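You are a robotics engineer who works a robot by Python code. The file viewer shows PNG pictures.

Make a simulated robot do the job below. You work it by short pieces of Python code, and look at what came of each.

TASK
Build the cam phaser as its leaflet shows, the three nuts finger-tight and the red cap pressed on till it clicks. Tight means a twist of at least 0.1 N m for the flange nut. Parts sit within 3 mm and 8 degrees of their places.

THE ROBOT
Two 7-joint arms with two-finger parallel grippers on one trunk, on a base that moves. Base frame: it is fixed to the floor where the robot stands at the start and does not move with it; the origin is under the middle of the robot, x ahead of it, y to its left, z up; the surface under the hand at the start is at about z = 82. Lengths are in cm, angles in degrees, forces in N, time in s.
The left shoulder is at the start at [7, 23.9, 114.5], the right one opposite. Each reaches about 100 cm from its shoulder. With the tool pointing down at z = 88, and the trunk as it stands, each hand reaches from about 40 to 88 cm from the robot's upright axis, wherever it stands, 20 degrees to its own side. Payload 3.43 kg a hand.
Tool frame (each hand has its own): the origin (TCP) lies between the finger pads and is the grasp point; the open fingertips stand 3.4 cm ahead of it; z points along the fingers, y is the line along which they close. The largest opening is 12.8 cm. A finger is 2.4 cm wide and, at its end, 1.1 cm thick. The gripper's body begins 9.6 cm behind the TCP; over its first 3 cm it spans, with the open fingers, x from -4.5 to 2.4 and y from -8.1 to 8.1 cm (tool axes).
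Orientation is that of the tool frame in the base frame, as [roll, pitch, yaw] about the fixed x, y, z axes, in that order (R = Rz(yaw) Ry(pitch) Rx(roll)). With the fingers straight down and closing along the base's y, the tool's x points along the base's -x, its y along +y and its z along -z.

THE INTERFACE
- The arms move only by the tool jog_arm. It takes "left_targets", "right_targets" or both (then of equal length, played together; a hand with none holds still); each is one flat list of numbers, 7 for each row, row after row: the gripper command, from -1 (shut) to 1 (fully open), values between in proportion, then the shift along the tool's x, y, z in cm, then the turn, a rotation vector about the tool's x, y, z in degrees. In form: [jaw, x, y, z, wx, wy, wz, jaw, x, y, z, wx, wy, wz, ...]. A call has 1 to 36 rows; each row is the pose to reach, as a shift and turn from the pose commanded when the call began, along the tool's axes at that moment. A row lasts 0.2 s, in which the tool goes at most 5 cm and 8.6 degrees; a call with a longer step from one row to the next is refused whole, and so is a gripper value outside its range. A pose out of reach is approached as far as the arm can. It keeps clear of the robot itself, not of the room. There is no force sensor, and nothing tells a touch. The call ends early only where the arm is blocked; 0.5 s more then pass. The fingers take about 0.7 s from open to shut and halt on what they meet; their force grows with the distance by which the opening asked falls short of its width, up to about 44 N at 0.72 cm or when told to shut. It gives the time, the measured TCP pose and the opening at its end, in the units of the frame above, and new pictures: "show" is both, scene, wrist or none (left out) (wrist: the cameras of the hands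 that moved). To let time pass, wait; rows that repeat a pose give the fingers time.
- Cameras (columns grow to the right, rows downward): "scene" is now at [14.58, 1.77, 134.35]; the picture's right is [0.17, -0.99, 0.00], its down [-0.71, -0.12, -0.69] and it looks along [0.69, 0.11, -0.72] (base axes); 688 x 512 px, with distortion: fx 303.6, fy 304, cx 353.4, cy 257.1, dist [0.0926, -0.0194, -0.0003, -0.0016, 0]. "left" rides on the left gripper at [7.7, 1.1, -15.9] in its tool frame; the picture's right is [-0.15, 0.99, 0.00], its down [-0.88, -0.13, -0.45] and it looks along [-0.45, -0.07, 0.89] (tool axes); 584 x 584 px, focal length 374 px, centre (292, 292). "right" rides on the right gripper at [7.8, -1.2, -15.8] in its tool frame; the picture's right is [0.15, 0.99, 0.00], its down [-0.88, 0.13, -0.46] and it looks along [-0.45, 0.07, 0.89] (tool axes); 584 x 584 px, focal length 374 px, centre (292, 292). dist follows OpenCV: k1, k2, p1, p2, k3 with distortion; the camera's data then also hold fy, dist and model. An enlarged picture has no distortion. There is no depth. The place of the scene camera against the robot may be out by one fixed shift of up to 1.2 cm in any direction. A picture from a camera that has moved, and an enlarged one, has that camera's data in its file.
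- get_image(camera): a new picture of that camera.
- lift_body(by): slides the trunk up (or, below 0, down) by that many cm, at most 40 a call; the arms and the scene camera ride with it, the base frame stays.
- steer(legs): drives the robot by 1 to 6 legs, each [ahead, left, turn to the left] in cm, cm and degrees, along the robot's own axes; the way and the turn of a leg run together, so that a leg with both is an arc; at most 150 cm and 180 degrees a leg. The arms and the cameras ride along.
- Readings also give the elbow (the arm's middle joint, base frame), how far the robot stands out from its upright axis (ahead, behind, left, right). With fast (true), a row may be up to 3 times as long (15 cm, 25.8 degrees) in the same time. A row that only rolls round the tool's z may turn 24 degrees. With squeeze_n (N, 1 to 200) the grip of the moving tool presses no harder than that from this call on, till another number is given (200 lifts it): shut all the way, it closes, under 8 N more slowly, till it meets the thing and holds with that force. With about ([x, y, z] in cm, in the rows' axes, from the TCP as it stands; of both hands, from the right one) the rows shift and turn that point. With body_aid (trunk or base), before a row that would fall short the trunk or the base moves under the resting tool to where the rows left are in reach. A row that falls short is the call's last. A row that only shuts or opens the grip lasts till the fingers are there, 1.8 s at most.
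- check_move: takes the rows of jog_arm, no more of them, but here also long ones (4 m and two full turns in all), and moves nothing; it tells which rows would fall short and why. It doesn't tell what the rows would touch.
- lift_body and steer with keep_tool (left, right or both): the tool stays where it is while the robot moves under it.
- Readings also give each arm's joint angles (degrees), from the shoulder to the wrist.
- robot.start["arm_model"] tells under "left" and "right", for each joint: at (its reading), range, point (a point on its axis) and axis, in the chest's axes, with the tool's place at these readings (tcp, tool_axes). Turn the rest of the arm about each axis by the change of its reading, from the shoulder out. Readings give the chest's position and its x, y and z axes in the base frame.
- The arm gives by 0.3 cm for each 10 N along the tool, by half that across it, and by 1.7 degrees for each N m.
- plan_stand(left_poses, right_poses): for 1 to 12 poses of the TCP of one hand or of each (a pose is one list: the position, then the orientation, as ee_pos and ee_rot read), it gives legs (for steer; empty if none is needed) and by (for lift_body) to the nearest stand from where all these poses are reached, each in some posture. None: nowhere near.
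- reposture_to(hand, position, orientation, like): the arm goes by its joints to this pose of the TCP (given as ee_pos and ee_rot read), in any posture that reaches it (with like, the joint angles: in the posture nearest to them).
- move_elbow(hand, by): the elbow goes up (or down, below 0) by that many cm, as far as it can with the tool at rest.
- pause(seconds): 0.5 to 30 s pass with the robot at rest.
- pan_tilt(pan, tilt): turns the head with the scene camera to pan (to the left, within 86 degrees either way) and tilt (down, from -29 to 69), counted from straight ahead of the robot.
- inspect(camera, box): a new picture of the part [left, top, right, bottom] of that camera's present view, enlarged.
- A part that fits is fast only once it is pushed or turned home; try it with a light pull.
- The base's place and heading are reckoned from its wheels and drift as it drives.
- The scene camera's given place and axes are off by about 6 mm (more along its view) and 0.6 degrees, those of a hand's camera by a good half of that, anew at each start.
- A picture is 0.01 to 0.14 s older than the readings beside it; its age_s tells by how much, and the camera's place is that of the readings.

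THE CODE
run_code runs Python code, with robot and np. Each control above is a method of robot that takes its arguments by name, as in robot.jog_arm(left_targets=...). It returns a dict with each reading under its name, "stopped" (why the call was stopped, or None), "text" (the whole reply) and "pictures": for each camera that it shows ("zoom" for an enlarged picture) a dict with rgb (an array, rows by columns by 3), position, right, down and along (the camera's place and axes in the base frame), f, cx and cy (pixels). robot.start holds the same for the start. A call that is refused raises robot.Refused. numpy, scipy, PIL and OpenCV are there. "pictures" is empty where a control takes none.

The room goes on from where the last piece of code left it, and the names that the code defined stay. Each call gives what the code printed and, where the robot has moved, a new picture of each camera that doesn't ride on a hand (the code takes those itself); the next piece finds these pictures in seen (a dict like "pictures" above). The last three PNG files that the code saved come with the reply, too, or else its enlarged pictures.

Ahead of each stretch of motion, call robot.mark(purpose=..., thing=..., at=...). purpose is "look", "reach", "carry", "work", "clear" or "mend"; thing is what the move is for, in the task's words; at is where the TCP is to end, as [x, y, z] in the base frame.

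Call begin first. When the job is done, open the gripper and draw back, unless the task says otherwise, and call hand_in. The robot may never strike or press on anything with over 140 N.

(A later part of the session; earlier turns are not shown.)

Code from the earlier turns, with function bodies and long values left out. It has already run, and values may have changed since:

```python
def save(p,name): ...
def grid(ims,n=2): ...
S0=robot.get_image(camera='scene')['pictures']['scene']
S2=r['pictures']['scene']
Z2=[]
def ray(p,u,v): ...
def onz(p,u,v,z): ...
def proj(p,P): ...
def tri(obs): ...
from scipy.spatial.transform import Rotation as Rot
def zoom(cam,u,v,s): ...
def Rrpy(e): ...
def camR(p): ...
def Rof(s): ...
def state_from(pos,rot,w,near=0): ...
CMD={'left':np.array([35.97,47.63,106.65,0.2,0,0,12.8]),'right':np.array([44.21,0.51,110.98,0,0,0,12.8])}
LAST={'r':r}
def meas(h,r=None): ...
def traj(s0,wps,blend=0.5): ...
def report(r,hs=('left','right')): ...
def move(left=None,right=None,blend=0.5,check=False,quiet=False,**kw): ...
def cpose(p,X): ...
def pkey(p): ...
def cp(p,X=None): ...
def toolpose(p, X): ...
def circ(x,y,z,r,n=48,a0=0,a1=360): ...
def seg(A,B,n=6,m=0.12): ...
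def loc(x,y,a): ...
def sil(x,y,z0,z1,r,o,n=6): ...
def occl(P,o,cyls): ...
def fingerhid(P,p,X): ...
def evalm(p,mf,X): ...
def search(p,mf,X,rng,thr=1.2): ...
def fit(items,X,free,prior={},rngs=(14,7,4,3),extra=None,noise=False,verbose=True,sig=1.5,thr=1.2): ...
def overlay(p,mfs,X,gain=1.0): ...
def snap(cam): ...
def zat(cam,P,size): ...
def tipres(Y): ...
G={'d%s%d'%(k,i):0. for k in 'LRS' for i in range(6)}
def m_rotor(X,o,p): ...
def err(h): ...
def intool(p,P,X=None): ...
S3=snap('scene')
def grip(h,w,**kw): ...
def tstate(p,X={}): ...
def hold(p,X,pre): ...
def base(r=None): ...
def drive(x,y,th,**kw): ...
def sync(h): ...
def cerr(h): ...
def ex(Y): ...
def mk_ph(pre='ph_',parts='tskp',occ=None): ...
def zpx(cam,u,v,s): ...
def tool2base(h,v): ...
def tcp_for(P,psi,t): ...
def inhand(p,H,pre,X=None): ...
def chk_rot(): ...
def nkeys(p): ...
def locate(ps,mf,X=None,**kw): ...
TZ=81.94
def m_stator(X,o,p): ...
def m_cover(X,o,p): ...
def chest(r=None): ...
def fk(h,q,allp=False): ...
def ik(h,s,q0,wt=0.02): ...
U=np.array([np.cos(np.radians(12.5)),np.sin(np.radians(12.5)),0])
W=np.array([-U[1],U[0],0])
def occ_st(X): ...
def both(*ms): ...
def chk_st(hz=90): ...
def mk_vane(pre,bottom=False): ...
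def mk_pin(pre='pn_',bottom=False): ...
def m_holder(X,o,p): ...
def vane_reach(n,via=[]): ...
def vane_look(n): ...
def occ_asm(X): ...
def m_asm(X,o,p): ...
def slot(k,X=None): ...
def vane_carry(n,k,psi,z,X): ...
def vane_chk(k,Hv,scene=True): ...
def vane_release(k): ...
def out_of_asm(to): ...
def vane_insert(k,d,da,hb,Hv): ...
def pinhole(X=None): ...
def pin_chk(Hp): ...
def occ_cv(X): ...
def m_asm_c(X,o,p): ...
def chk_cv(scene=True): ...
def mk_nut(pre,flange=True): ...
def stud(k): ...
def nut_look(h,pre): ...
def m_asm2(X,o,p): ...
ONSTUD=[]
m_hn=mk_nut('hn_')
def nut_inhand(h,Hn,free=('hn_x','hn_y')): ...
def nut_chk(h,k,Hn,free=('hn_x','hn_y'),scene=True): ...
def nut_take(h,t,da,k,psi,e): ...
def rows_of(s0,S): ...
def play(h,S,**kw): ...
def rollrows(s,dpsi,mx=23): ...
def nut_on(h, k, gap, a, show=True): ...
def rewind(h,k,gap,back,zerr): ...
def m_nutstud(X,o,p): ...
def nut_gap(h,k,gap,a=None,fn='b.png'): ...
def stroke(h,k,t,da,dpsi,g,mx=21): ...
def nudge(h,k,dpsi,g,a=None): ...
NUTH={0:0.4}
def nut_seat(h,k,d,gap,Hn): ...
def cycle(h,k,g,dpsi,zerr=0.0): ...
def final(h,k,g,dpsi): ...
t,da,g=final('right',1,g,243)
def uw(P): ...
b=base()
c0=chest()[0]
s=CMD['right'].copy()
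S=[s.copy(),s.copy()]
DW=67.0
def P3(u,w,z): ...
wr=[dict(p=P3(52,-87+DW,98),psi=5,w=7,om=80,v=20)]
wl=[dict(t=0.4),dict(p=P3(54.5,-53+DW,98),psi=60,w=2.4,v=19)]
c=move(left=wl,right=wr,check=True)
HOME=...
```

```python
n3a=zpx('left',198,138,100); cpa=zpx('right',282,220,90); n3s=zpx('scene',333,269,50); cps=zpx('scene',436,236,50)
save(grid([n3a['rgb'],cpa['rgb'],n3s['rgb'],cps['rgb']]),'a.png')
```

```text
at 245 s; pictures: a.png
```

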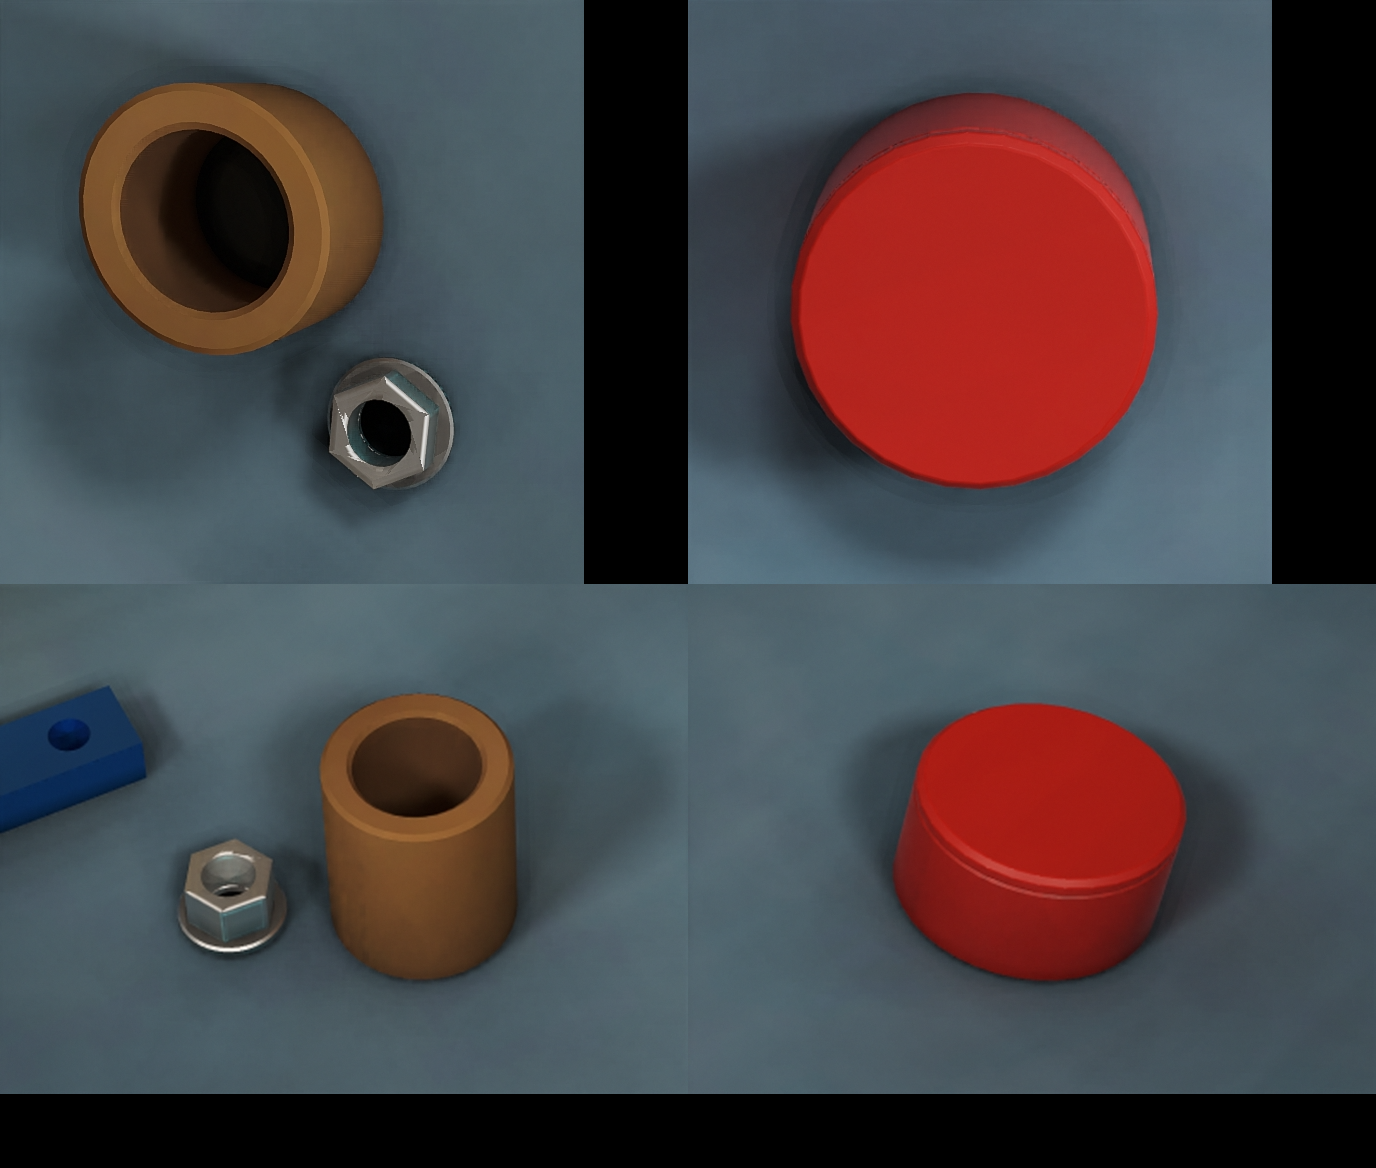

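```python
def mk_cyl(pre,ch=0.08,top=True):
    def m(X,o,p):
        x,y,z,R,h=[X[pre+k] for k in('x','y','z','R','h')]; b=np.degrees(np.arctan2(o[1]-y,o[0]-x))
        return [circ(x,y,z+h-ch*.6,R-ch*.25,30,b+92,b+268),circ(x,y,z+X.get(pre+'b',0),R,20,b-65,b+65)]+sil(x,y,z+X.get(pre+'b',0)+.1,z+h-.2,R,o,6),[]
    return m
q=cp(n3a); P=np.array([onz(q,u,v,TZ+1.02) for u,v in[(384,377),(429,415),(424,471),(374,489),(329,451),(335,395)]]); c=P.mean(0); an=np.degrees(np.arctan2((P-c)[:,1],(P-c)[:,0])); print(c,np.linalg.norm(P-c,axis=1),an%60)
tb,e=tri([(q,205,217),(cp(n3s),417,764-584)]); print('tube top',tb,e,'nut',tri([(q,379,433),(cp(n3s),229,874-584)]))
ct,e=tri([(cp(cpa),975-688,313),(cp(cps),1050-688,792-584)]); print('cap top',ct,e)
X=dict(G); tb=onz(q,205,217,TZ+3.7); ct=onz(cp(cpa),975-688,313,TZ+2.1)
X.update(n3_x=c[0],n3_y=c[1],n3_z=TZ,n3_a=an[0]%60,tb_x=tb[0],tb_y=tb[1],tb_z=TZ,tb_R=1.5,tb_h=3.7,cp_x=ct[0],cp_y=ct[1],cp_z=TZ,cp_R=2.35,cp_h=2.1)
mn3=mk_nut('n3_'); m_tb=mk_cyl('tb_'); m_cap=mk_cyl('cp_',0.12); mm=both(mn3,m_tb)
X=fit([(n3a,mm)],X,['n3_x','n3_y','n3_a','tb_x','tb_y','tb_R','tb_h'],rngs=(14,8,4,3))
X=fit([(cpa,m_cap)],X,['cp_x','cp_y','cp_R'],rngs=(14,8,4,3))
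X=locate([n3s,cps],both(mm,m_cap),X,rngs=(40,25,12,6))
X=fit([(n3a,mm),(cpa,m_cap),(n3s,mm),(cps,m_cap)],X,['n3_x','n3_y','n3_a','tb_x','tb_y','tb_R','tb_h','cp_x','cp_y','cp_R','cp_h'],rngs=(12,8,4,3),noise=True)
save(grid([overlay(n3a,mm,X),overlay(cpa,[mm,m_cap],X),overlay(n3s,mm,X),overlay(cps,[mm,m_cap],X)]),'a.png')
dv=np.array([X['tb_x']-X['n3_x'],X['tb_y']-X['n3_y'],0]); print('nut',X['n3_x'],X['n3_y'],X['n3_a'],'tube dist',np.linalg.norm(dv),np.degrees(np.arctan2(dv[1],dv[0])))
def clr(psi,w,ox,th=1.15):
    t=Rof([0,0,0,psi,0,0]).T@dv; t[0]+=ox
    return np.hypot(max(abs(t[0])-1.2,0),max(w/2-abs(t[1]),abs(t[1])-w/2-th,0))-X['tb_R']
for psi in X['n3_a']%60+np.array([0,60,-60]): print(round(psi,1),[round(clr(psi,w,0),2) for w in(1.3,1.9,2.2)],round(clr(psi,2.2,0,2.0),2))
```

```text
[ 67.46 -46.73  82.96] [0.73 0.74 0.75 0.74 0.74 0.74] [40.56 39.81 40.09 40.08 39.08 39.15]
tube top [ 66.76 -49.82  85.38] [0.044, 0.044] nut (array([ 67.49, -46.79,  82.81]), [0.051, 0.051])
cap top [ 70.68 -74.45  84.32] [0.107, 0.107]
tb_x=66.810(0.010) tb_y=-49.726(0.006) tb_R=1.495(0.007) tb_h=3.371(0.055)
  pts/med px [(129, 0.25)]
cp_x=70.921(0.004) cp_y=-74.377(0.005) cp_R=2.335(0.003)
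  pts/med px [(62, 0.47)]
loc [ 0.02  0.54 -1.47 -0.39 -0.87 -0.31]
tb_x=66.878(0.068) tb_y=-49.767(0.061) tb_R=1.485(0.005) tb_h=3.521(0.023) cp_x=70.807(0.071) cp_y=-74.325(0.062) cp_R=2.296(0.006) cp_h=2.365(0.023)
  pts/med px [(132, 0.43), (62, 0.25), (126, 0.49), (62, 0.27)]
nut 67.53325245277965 -46.7732563634488 39.967884761043784 tube dist 3.0649798491303564 -102.34017697603143
40.0 [np.float64(-0.26), np.float64(-0.26), np.float64(-0.26)] -0.26
100.0 [np.float64(0.15), np.float64(0.15), np.float64(0.15)] 0.15
-20.0 [np.float64(-0.25), np.float64(-0.55), np.float64(-0.7)] -1.49
at 245 s; pictures: a.png
```

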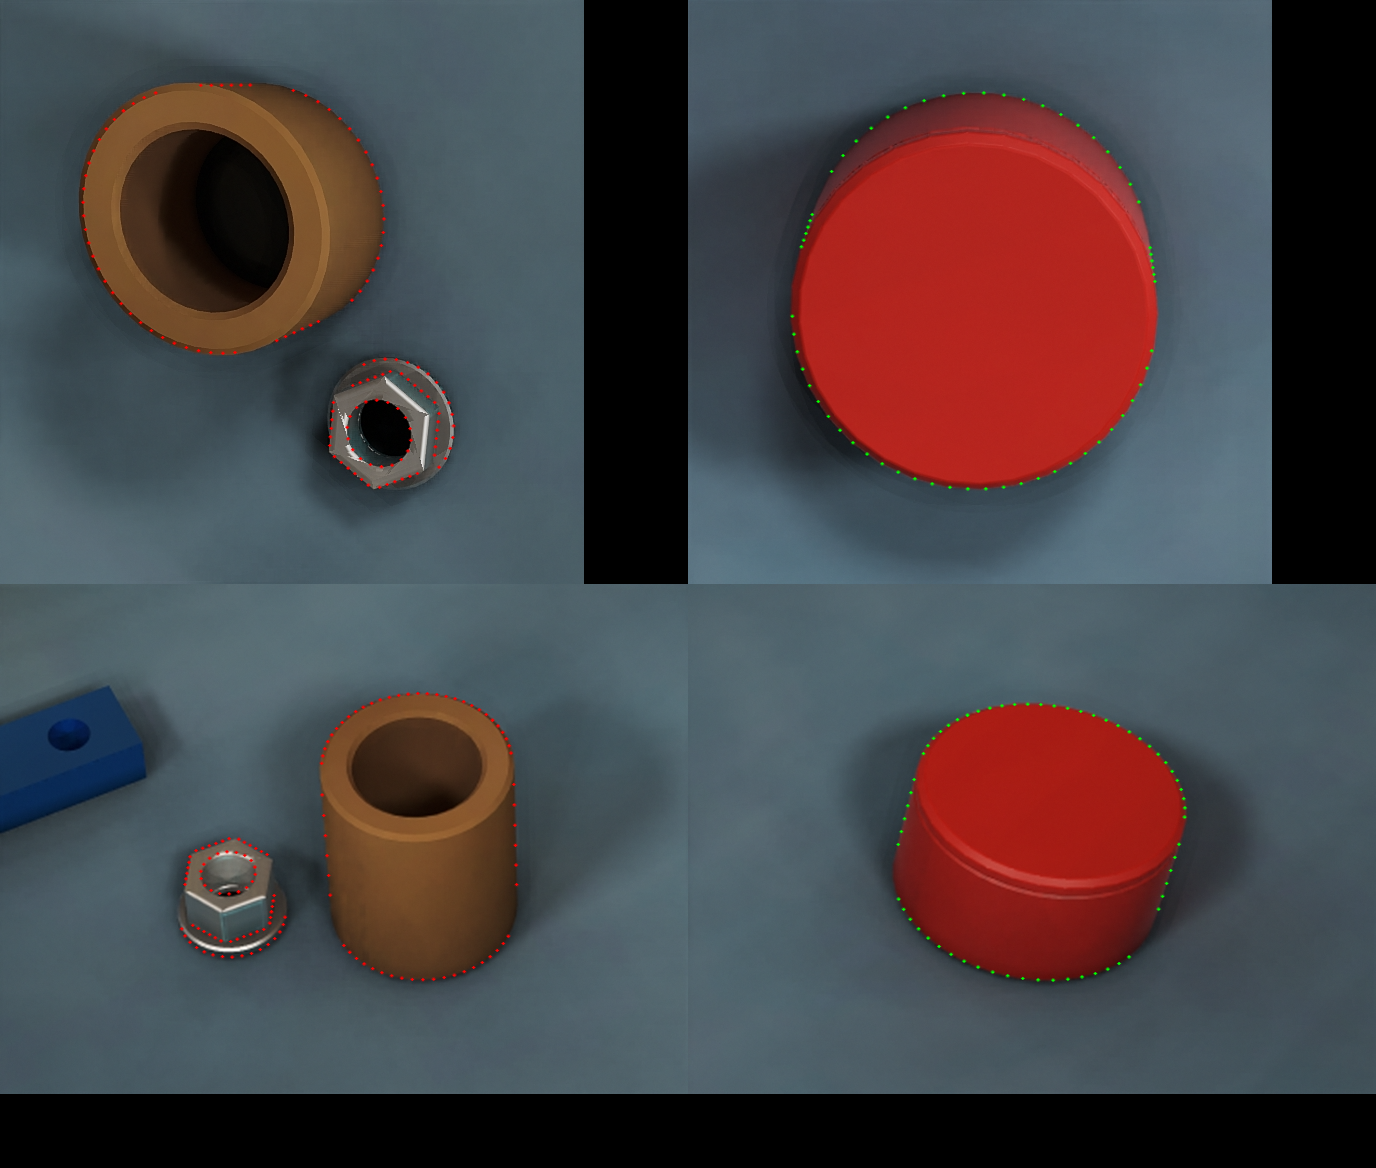

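```python
G.update(X)
psi=G['n3_a']%60-120; R0=Rof([0,0,0,psi,0,0]); print(psi,'tube in tool',R0.T@dv)
tp=np.array([G['n3_x'],G['n3_y'],TZ+0.38+3.4])
robot.mark(purpose='reach',thing='flange nut',at=tp.tolist())
pre=tp+R0@np.array([0.7,0,0])
wp=[dict(p=pre+R0@np.array([0.5,0,0])+[0,0,5.5],psi=psi,w=2.3,om=85,tilt=[0,0]),dict(t=0.2),dict(p=pre,v=6)]
c=move(left=wp,check=True)
if 'every' in c['text']:
    move(left=wp,fast=True); z,X,t,da=nut_look('left','n3_')
    zz=zat('left',[G['n3_x']-.3,G['n3_y']-1.2,83],9); save(grid([overlay(zz,mm,X),zat('scene',tp-[0,0,3],12)['rgb']]),'b.png')
```

```text
-80.03211523895621 tube in tool [-2.84 -1.16 -0.  ]
17 rows: every row is in reach
left meas [ 67.21 -46.13  86.02 -80.1   -0.1   -0.02   2.4 ] err [-0.2  -0.05  0.3  -0.07 -0.1  -0.02] J [83.2, -5.7, -88.6, 84.4, 82.9, -91.2, -2.4]
t 249.1 stopped None chest [12.4, -40.27, 114.34]
in tool [-0.74 -0.01  3.87] da -0.5
at 249 s; pictures: scene, a.png, b.png
```

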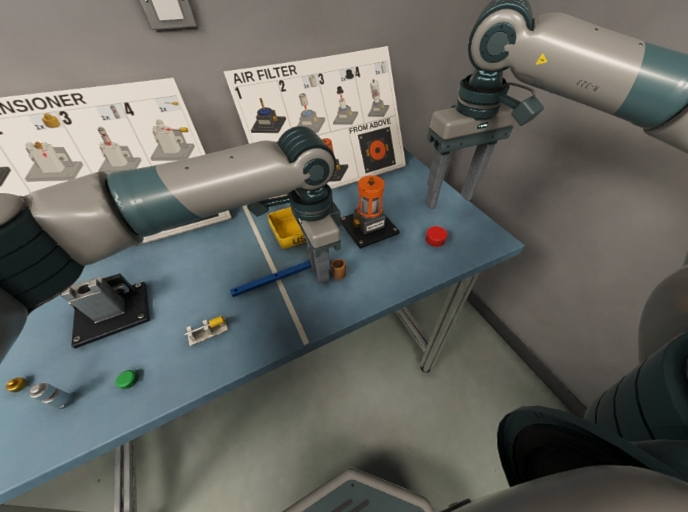

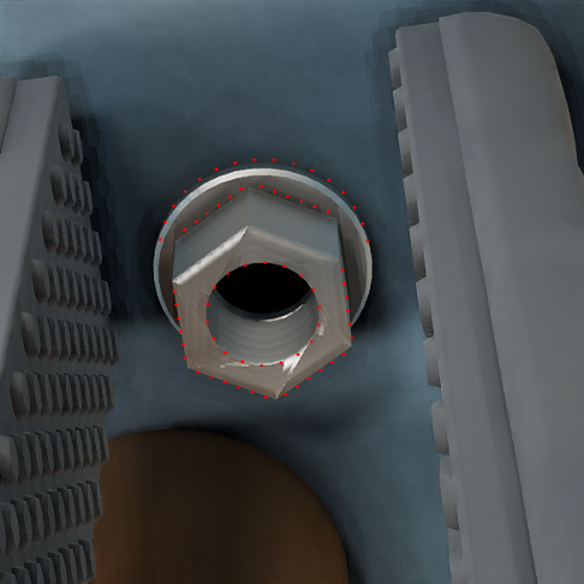

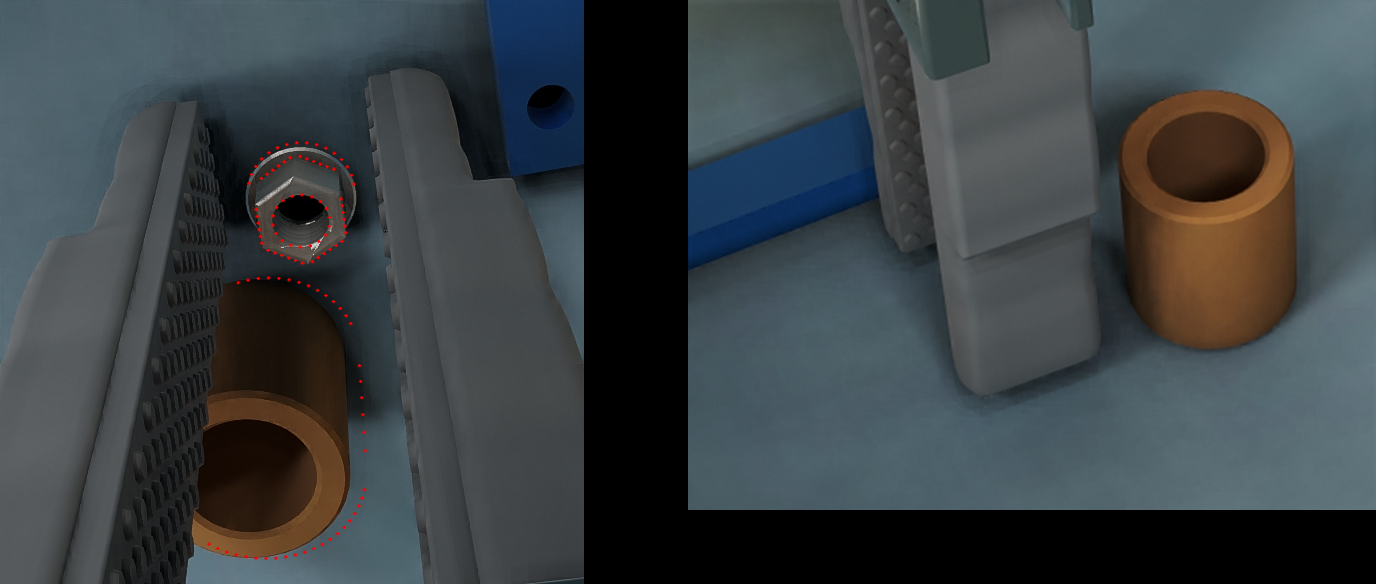

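```python
move(left=[dict(d=tool2base('left',[-0.68,0,0.1]),psi=CMD['left'][3]+da,w=2.0,v=2.5)],blend=0.3)
grip('left',0,squeeze_n=25)
zv,Hn3=nut_inhand('left',dict(t=np.array([0,0,3.8]),a=0.)); print(Hn3)
save(grid([overlay(zv,m_hn,inhand(zv,Hn3,'hn_')),zat('scene',[G['n3_x'],G['n3_y'],83],12)['rgb']]),'a.png')
if 1.15<LAST['r']['left_gripper_width']<1.32:
    robot.mark(purpose='carry',thing='flange nut',at=[*stud(2)[:2],92.8])
    p0=CMD['left'][:3].copy()
    wp=[dict(d=tool2base('left',[0.5,0,-2.0]),v=6),dict(d=tool2base('left',[0.6,0,-3.0]),v=12),dict(p=P3(56,-46,98),psi=70,om=85)]
    c=move(left=wp,check=True)
    if 'every' in c['text']:
        move(left=wp,fast=True); zv,Hx=nut_inhand('left',Hn3); print(Hx); save(grid([zv['rgb'],zat('scene',[G['n3_x'],G['n3_y'],83],12)['rgb']]),'b.png')
```

```text
left meas [ 67.34 -46.82  85.82 -80.6   -0.1   -0.02   1.99] err [-0.19 -0.07  0.2  -0.05 -0.1  -0.02] J [83.1, -6.7, -88.7, 83.2, 82.7, -91.1, -3.1]
t 250.6 stopped None chest [12.4, -40.28, 114.34]
left meas [ 67.33 -46.8   85.83 -80.6   -0.02   0.1    1.2 ] err [-0.2  -0.05  0.21 -0.05 -0.02  0.1 ] J [83.1, -6.8, -88.7, 83.0, 82.8, -91.2, -3.1]
t 251.5 stopped None chest [12.4, -40.28, 114.34]
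{'t': array([-0.09,  0.  ,  3.8 ]), 'a': np.float64(0.0)}
15 rows: every row is in reach
left meas [ 64.5  -32.8   98.03  69.8   -0.15   0.16   1.2 ] err [-0.13 -0.01  0.03 -0.2  -0.15  0.16] J [91.5, 11.6, -80.1, 101.9, 93.4, -99.4, 148.2]
t 255.0 stopped None chest [12.48, -40.11, 114.35]
{'t': array([-0.09, -0.01,  3.8 ]), 'a': np.float64(0.0)}
at 255 s; pictures: scene, a.png, b.png
```

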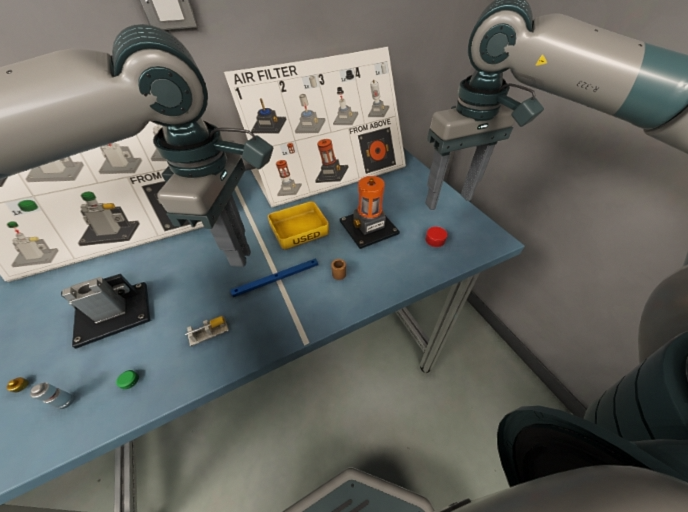

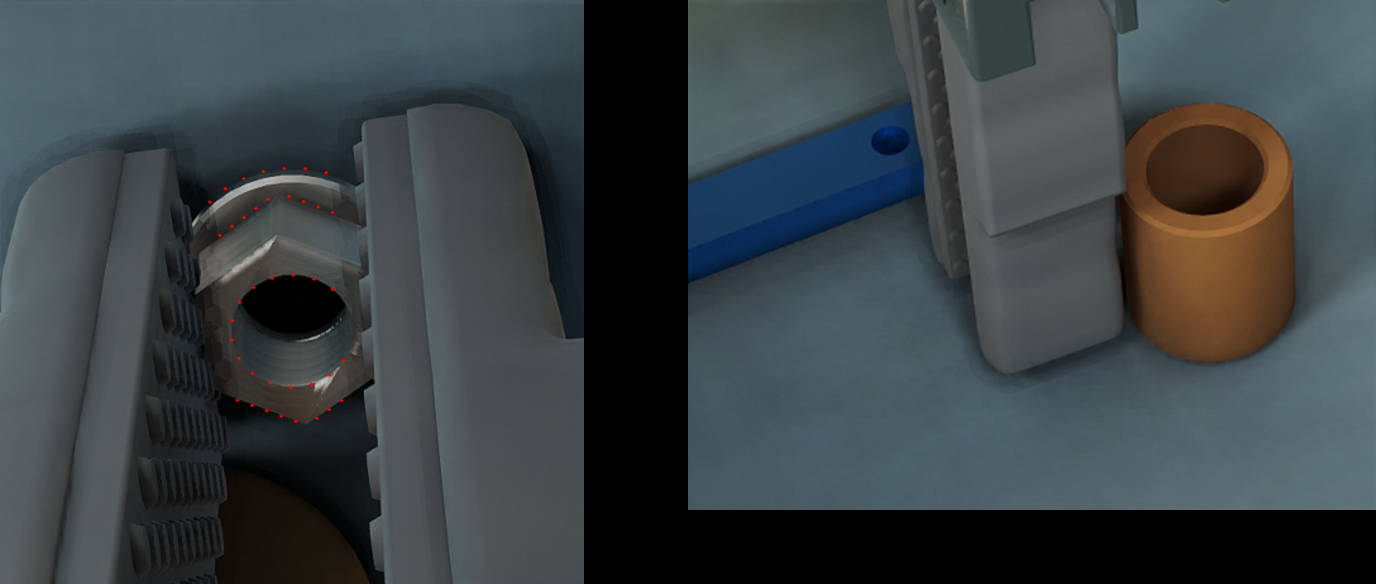

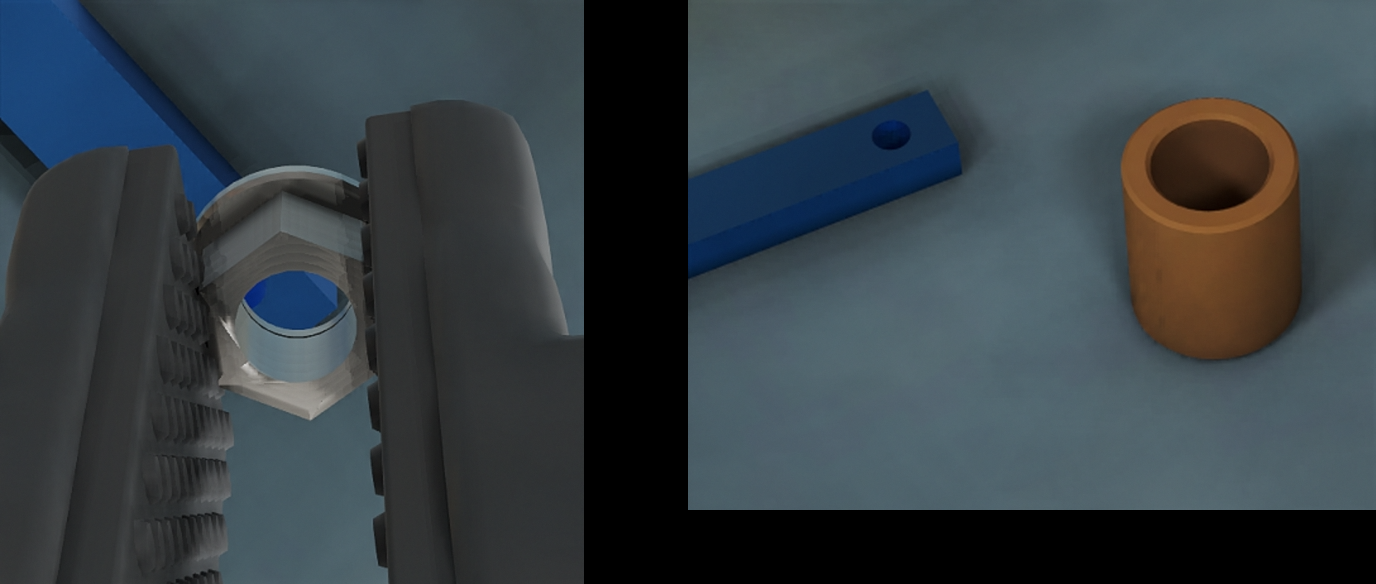

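```python
tp=np.array([G['cp_x'],G['cp_y'],TZ+0.55+3.4])
robot.mark(purpose='reach',thing='red cap',at=tp.tolist())
move(right=[dict(p=tp+[0,0,4],psi=12.3,w=6.6,v=14,tilt=[0,0]),dict(p=tp,v=7)])
cp1=zat('right',[G['cp_x'],G['cp_y'],83.2],8)
X=fit([(cp1,m_cap)],G,['cp_x','cp_y'],rngs=(25,12,6,3))
X=fit([(cpa,m_cap),(cp1,m_cap),(cps,m_cap)],X,['cp_x','cp_y','cp_R','cp_h'],rngs=(20,10,5,3),noise=True)
t=intool(cp1,[X['cp_x'],X['cp_y'],TZ],X); print(t)
save(grid([overlay(cp1,m_cap,X),overlay(cpa,m_cap,X)]),'a.png')
```

```text
right meas [ 70.82 -74.31  85.62  12.3   -0.26   0.25   6.6 ] err [ 0.01  0.01 -0.27  0.   -0.26  0.25] J [72.5, 73.7, -76.4, 112.9, -95.8, 89.1, -141.4]
t 257.2 stopped None chest [12.49, -40.11, 114.35]
cp_x=70.804(0.004) cp_y=-74.230(0.005)
  pts/med px [(62, 0.47)]
cp_x=70.833(0.055) cp_y=-74.302(0.052) cp_R=2.301(0.006) cp_h=2.340(0.021)
  pts/med px [(62, 0.26), (62, 0.28), (62, 0.24)]
[ 0.05 -0.07  3.95]
at 257 s; pictures: scene, a.png
```

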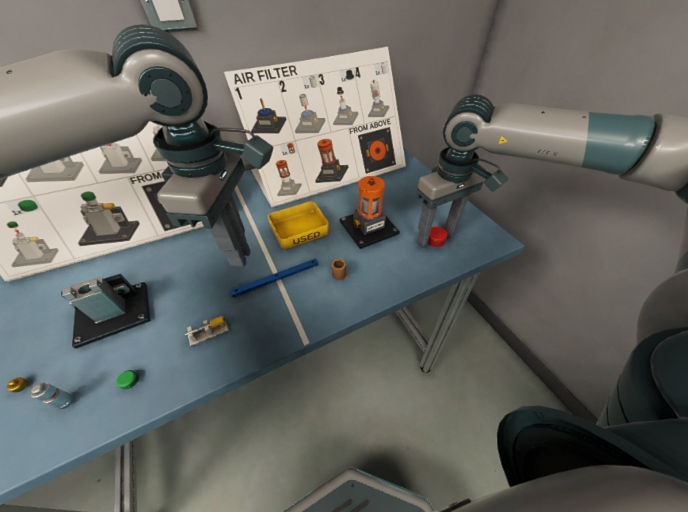

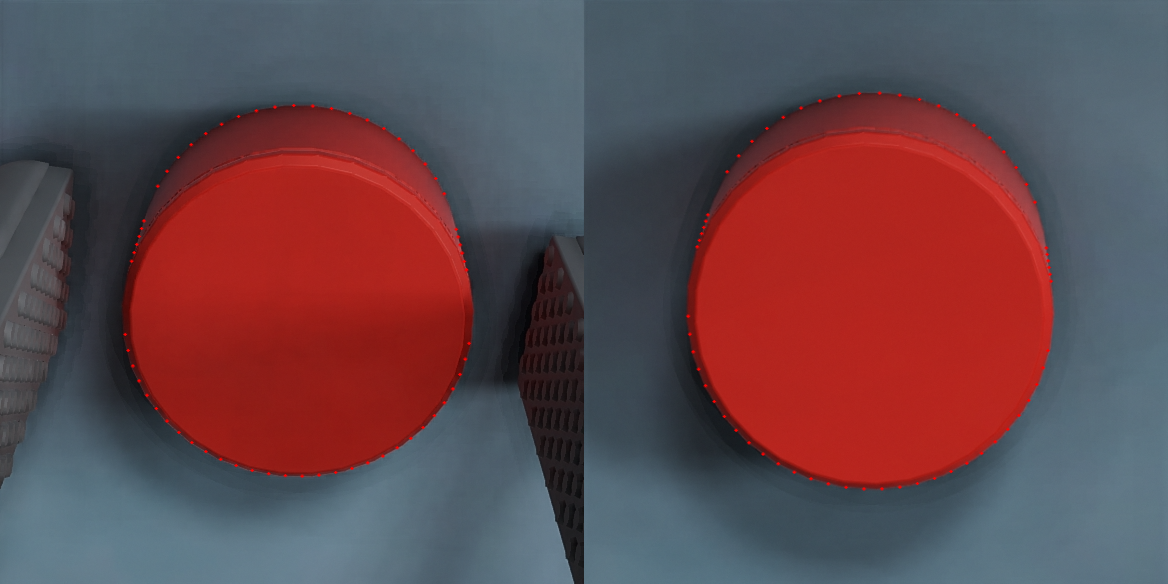

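```python
G.update(X)
grip('right',0,squeeze_n=200)
cp2=zat('right',[G['cp_x'],G['cp_y'],83.2],8); X=fit([(cp2,m_cap)],G,['cp_x','cp_y'],rngs=(15,8,5,3)); H_cp=hold(cp2,X,'cp_'); H_cp['t'][2]=3.95; print(H_cp)
robot.mark(purpose='carry',thing='red cap and flange nut',at=P3(53,-21,96).tolist())
move(right=[dict(z=95,v=14)])
def cap_inhand():
    s=tstate(snap('right')); z=zat('right',s[:3]-[0,0,2.8],8); X=fit([(z,m_cap)],inhand(z,H_cp,'cp_'),['cp_x','cp_y'],rngs=(15,8,5,3),verbose=False); Hn=hold(z,X,'cp_'); print('cap',Hn['t']); return z,Hn,X
z,Hn,X=cap_inhand()
if np.linalg.norm(Hn['t'][:2]-H_cp['t'][:2])<0.06:
    r=robot.pan_tilt(pan=6,tilt=48); LAST['r']=r
    r=drive(*HOME); sync('left'); sync('right')
    z,Hn,X=cap_inhand(); zv,Hx=nut_inhand('left',Hn3); print(Hx)
    save(grid([snap('left')['rgb'],snap('right')['rgb']]),'a.png')
```

```text
right meas [ 70.85 -74.28  85.63  12.3   -0.2   -0.04   4.49] err [ 0.04  0.04 -0.26  0.   -0.2  -0.04] J [72.5, 73.7, -76.4, 113.1, -96.1, 88.9, -141.2]
t 258.1 stopped None chest [12.49, -40.11, 114.35]
cp_x=70.907(0.004) cp_y=-74.170(0.005)
  pts/med px [(51, 0.25)]
{'t': array([0.03, 0.01, 3.95]), 'a': np.float64(-12.330876868566804)}
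right meas [ 70.62 -74.24  94.8   12.3   -0.2   -0.04   4.49] err [-0.19  0.08 -0.2   0.   -0.2  -0.04] J [79.9, 73.5, -70.7, 113.4, -89.2, 99.9, -140.6]
t 259.7 stopped None chest [12.5, -40.11, 114.35]
cap [0.01 0.01 3.95]
base [-2.43 23.49 10.9 ]
left meas [50.49 29.67 98.08 68.4  -0.32  0.02  1.2 ] err [ 0.15  0.14  0.08 -0.3  -0.32  0.02] J [91.4, 11.5, -80.1, 101.9, 93.4, -99.4, 148.3]
right meas [ 55.69 -11.95  94.97  10.8   -0.39  -0.07   4.49] err [ 0.12  0.19 -0.03 -0.2  -0.39 -0.07] J [79.9, 73.5, -70.7, 113.3, -89.2, 99.9, -140.8]
t 264.6 stopped None chest [-1.76, 23.74, 114.51]
left [50.4  29.82 97.91 68.66 -0.26  0.05  0.  ]
right [ 55.69 -11.79  94.96  10.88  -0.23  -0.36   0.  ]
cap [0.01 0.02 3.95]
{'t': array([-0.09,  0.  ,  3.8 ]), 'a': np.float64(0.0)}
at 265 s; pictures: scene, a.png
```

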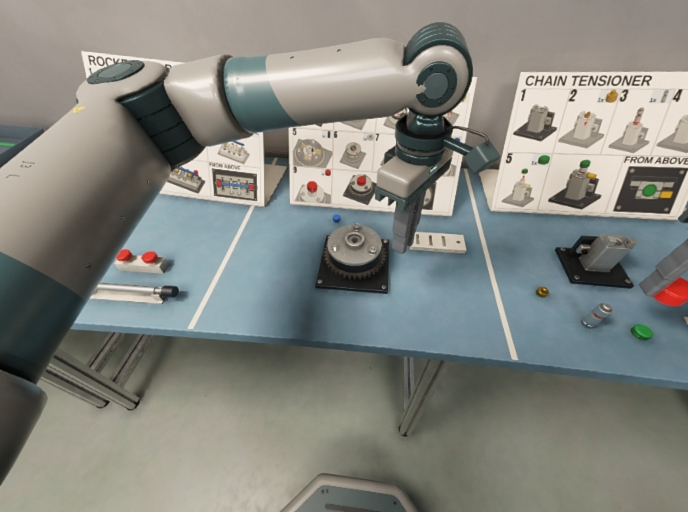

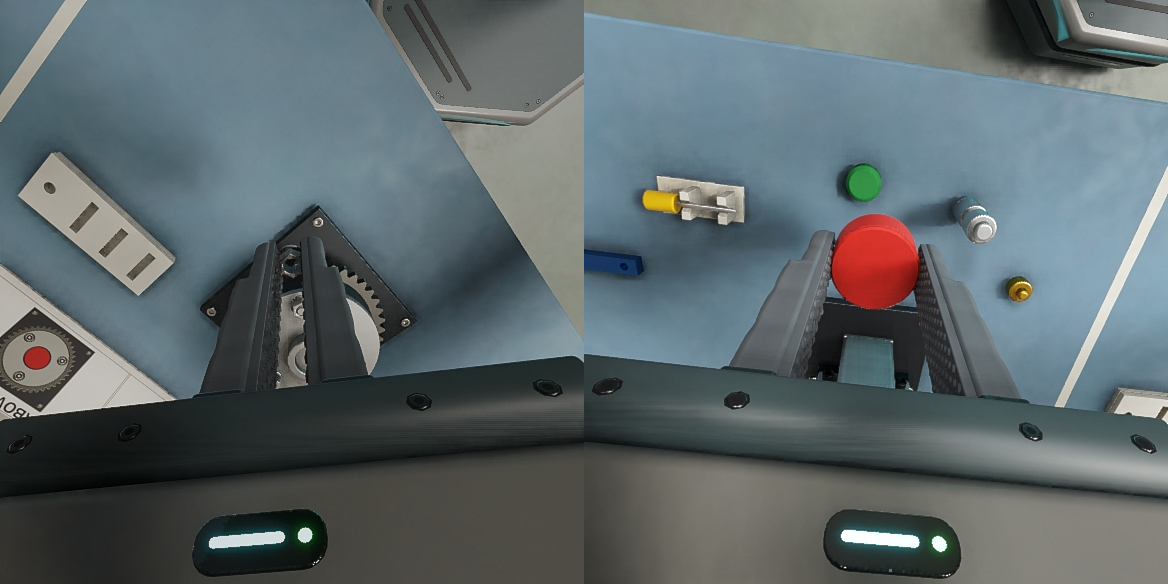

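```python
def shifted(X):
    Y=dict(X); R=Rot.from_euler('z',X['sh_a'],degrees=True); c=np.array([G['ph_x'],G['ph_y'],0])
    for pre in('ph_','st_','cv_','ro_'):
        P=R.apply(np.array([G[pre+'x'],G[pre+'y'],0])-c)+c+[X['sh_x'],X['sh_y'],0]; Y[pre+'x'],Y[pre+'y']=P[:2]; Y[pre+'a']=G[pre+'a']+X['sh_a']
    return Y
def m_sh(X,o,p): return m_asm2(shifted(X),o,p)
zs=zpx('scene',354,257,100); za=zpx('left',310,295,240)
for k,v in zip(nkeys(zs),[0.52,-0.02,-0.38,-0.31,0.14,0.33]): G[k]=v
q=cp(za); P=onz(q,(318-190)*584/240,(222-175)*584/240,G['ph_z']+G['P_zs']); P0=loc(G['ph_x'],G['ph_y'],G['ph_a'])(G['P_sc'],G['P_sc'],0); print(P,P0)
X=dict(G); X.update(sh_x=P[0]-P0[0],sh_y=P[1]-P0[1],sh_a=0.)
X=fit([(za,m_sh)],X,['sh_x','sh_y','sh_a'],rngs=(8,6,4,3))
X=fit([(zs,m_sh)],X,['sh_x','sh_y','sh_a'],rngs=(12,8,4,3))
X=fit([(za,m_sh)],X,['sh_x','sh_y','sh_a'],rngs=(8,6,4,3))
save(grid([overlay(za,m_sh,X),overlay(zs,m_sh,X)]),'a.png')
```

```text
[49.09 31.86 83.19] [48.63 32.78  0.  ]
sh_x=0.577(0.008) sh_y=-0.965(0.010) sh_a=-0.771(0.089)
  pts/med px [(133, 0.48)]
sh_x=0.669(0.004) sh_y=-0.934(0.004) sh_a=-1.035(0.047)
  pts/med px [(418, 0.25)]
sh_x=0.577(0.008) sh_y=-0.965(0.010) sh_a=-0.770(0.089)
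  pts/med px [(133, 0.49)]
at 265 s; pictures: a.png
```

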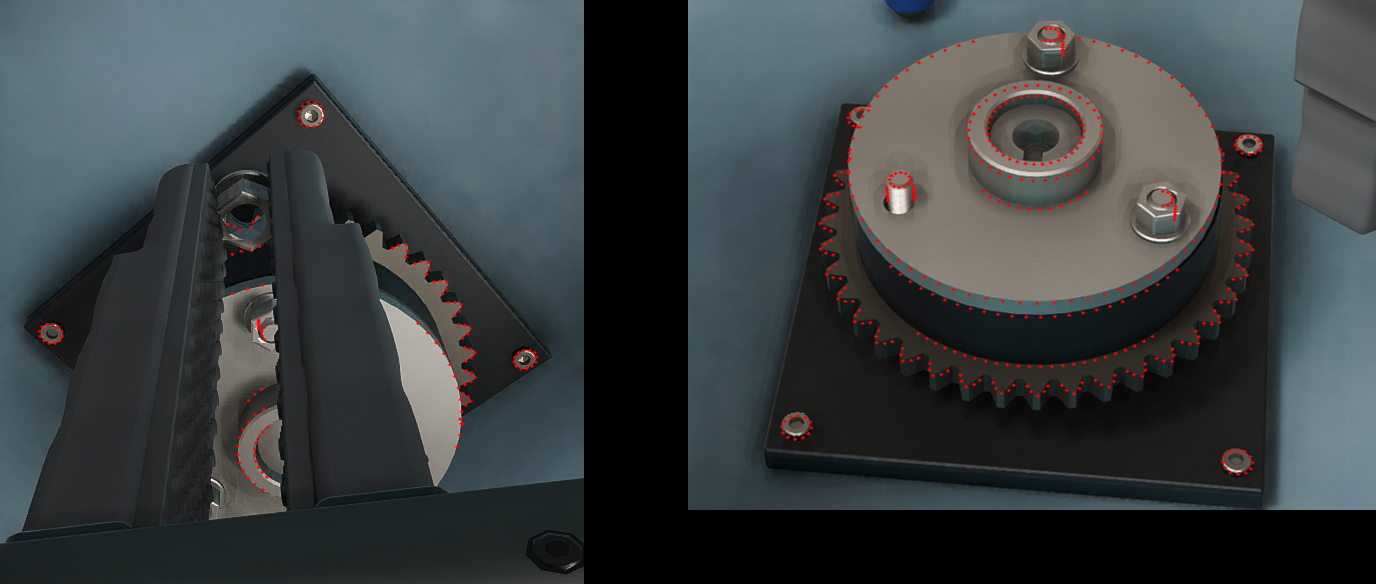

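```python
X.update(sh_x=0.61,sh_y=-0.955,sh_a=-0.9); Y=shifted(X)
for pre in('ph_','st_','cv_','ro_'):
    for k in 'xya': G[pre+k]=Y[pre+k]
s=stud(2); q,e=ik('left',np.array([s[0],s[1],92.5,12.5,0,0]),np.array(LAST['r']['left_joint angles'])); print(q)
psi=round(12.5+163-q[6]); print(psi)
tp=tcp_for(s+[0,0,0.5],psi,Hn3['t']); robot.mark(purpose='carry',thing='flange nut',at=(tp-[0,0,1]).tolist())
wp=[dict(p=[tp[0],tp[1],96],psi=psi,tilt=[0,0],v=14),dict(p=tp,v=6)]
c=move(left=wp+[dict(d=[0,0,-1.6])],check=True)
if 'every' in c['text']:
    move(left=wp); X,d,gap,Hn=nut_chk('left',2,Hn3)
```

```text
[ 86.61  28.12 -82.91 106.96  88.69 -96.06  80.25]
95
10 rows: every row is in reach
left meas [51.35 42.5  94.06 94.6   0.2   0.02  1.2 ] err [ 0.01 -0.37  0.14 -0.4   0.2   0.02] J [87.4, 27.4, -81.0, 107.3, 89.7, -98.2, 163.5]
t 266.8 stopped None chest [-1.76, 23.45, 114.42]
loc [-0.04 -0.08  0.05  0.09  0.04 -0.06]
held [-0.08  0.    3.8 ] 0.0 need [-0.04  0.4   0.  ] gap over cover 1.794 tool [51.37 42.46 94.11 94.76  0.26 -0.13  1.2 ] dz cmd 0.20
loc [ 0.49 -0.15 -0.42 -0.26  0.12  0.48]
at 267 s; pictures: scene, a.png
```

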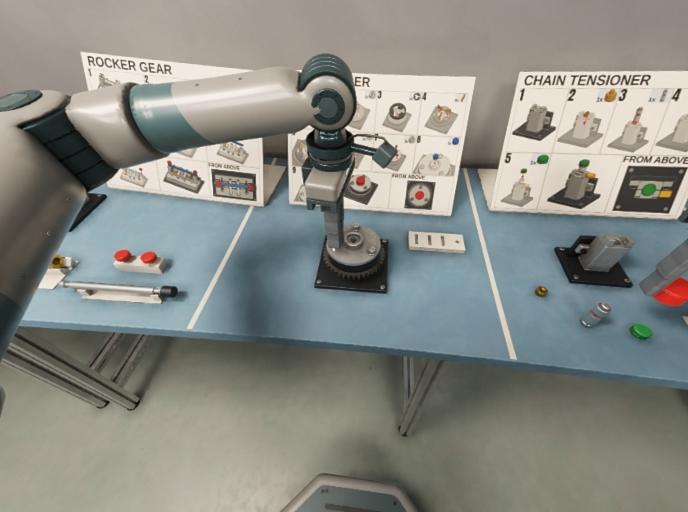

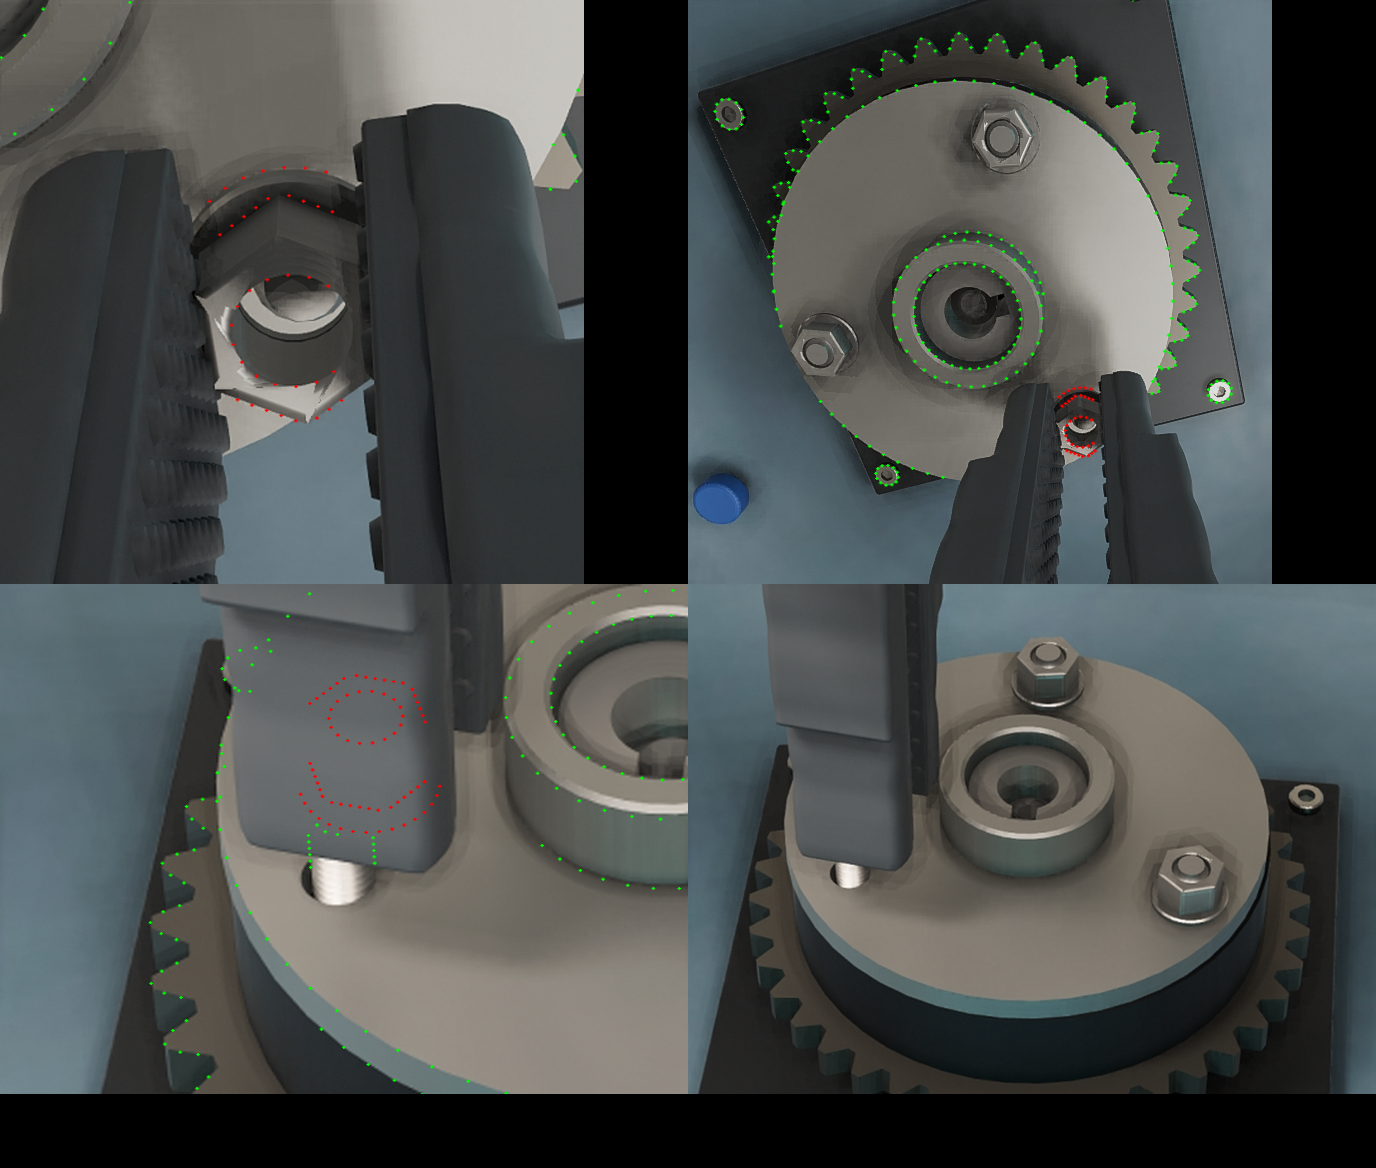

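```python
X,d,gap,Hn=nut_seat('left',2,d,gap,Hn)
```

```text
left meas [51.33 43.   93.78 94.5   0.2   0.02  1.2 ] err [ 0.03 -0.27  0.39 -0.5   0.2   0.02] J [87.0, 28.0, -81.2, 107.6, 89.3, -98.0, 163.1]
t 267.8 stopped None chest [-1.77, 23.45, 114.42]
loc [-0.07  0.01  0.16  0.09  0.03 -0.04]
held [-0.08  0.01  3.8 ] 0.0 need [ 0.05 -0.06  0.  ] gap over cover 1.329 tool [51.28 42.92 93.65 94.74  0.28 -0.14  1.2 ] dz cmd 0.26
left meas [51.47 42.9  93.62 94.6   0.2   0.02  1.2 ] err [ 0.12 -0.31  0.29 -0.4   0.2   0.02] J [87.0, 27.9, -81.2, 107.4, 89.3, -97.9, 163.0]
t 268.4 stopped None chest [-1.77, 23.45, 114.42]
loc [-0.19 -0.24  0.07 -0.01 -0.02 -0.02]
held [-0.08  0.    3.8 ] 0.0 need [ 0.   -0.05  0.  ] gap over cover 1.274 tool [51.33 42.91 93.59 94.75  0.3  -0.07  1.2 ] dz cmd 0.26
left meas [51.39 42.75 92.99 94.5   0.2   0.02  1.2 ] err [ 0.04 -0.42  0.68 -0.5   0.2   0.02] J [86.3, 27.8, -81.5, 107.4, 88.5, -97.5, 162.9]
t 269.5 stopped None chest [-1.86, 23.39, 114.51]
loc [-0.19 -0.05  0.08  0.03  0.05  0.01]
held [-0.07  0.01  3.8 ] 0.0 need [0.01 0.08 0.  ] gap over cover 0.563 tool [51.33 42.79 92.88 94.72  0.32 -0.13  1.2 ] dz cmd 0.57
loc [ 0.48 -0.16 -0.42 -0.25  0.12  0.48]
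at 270 s; pictures: scene, a.png
```

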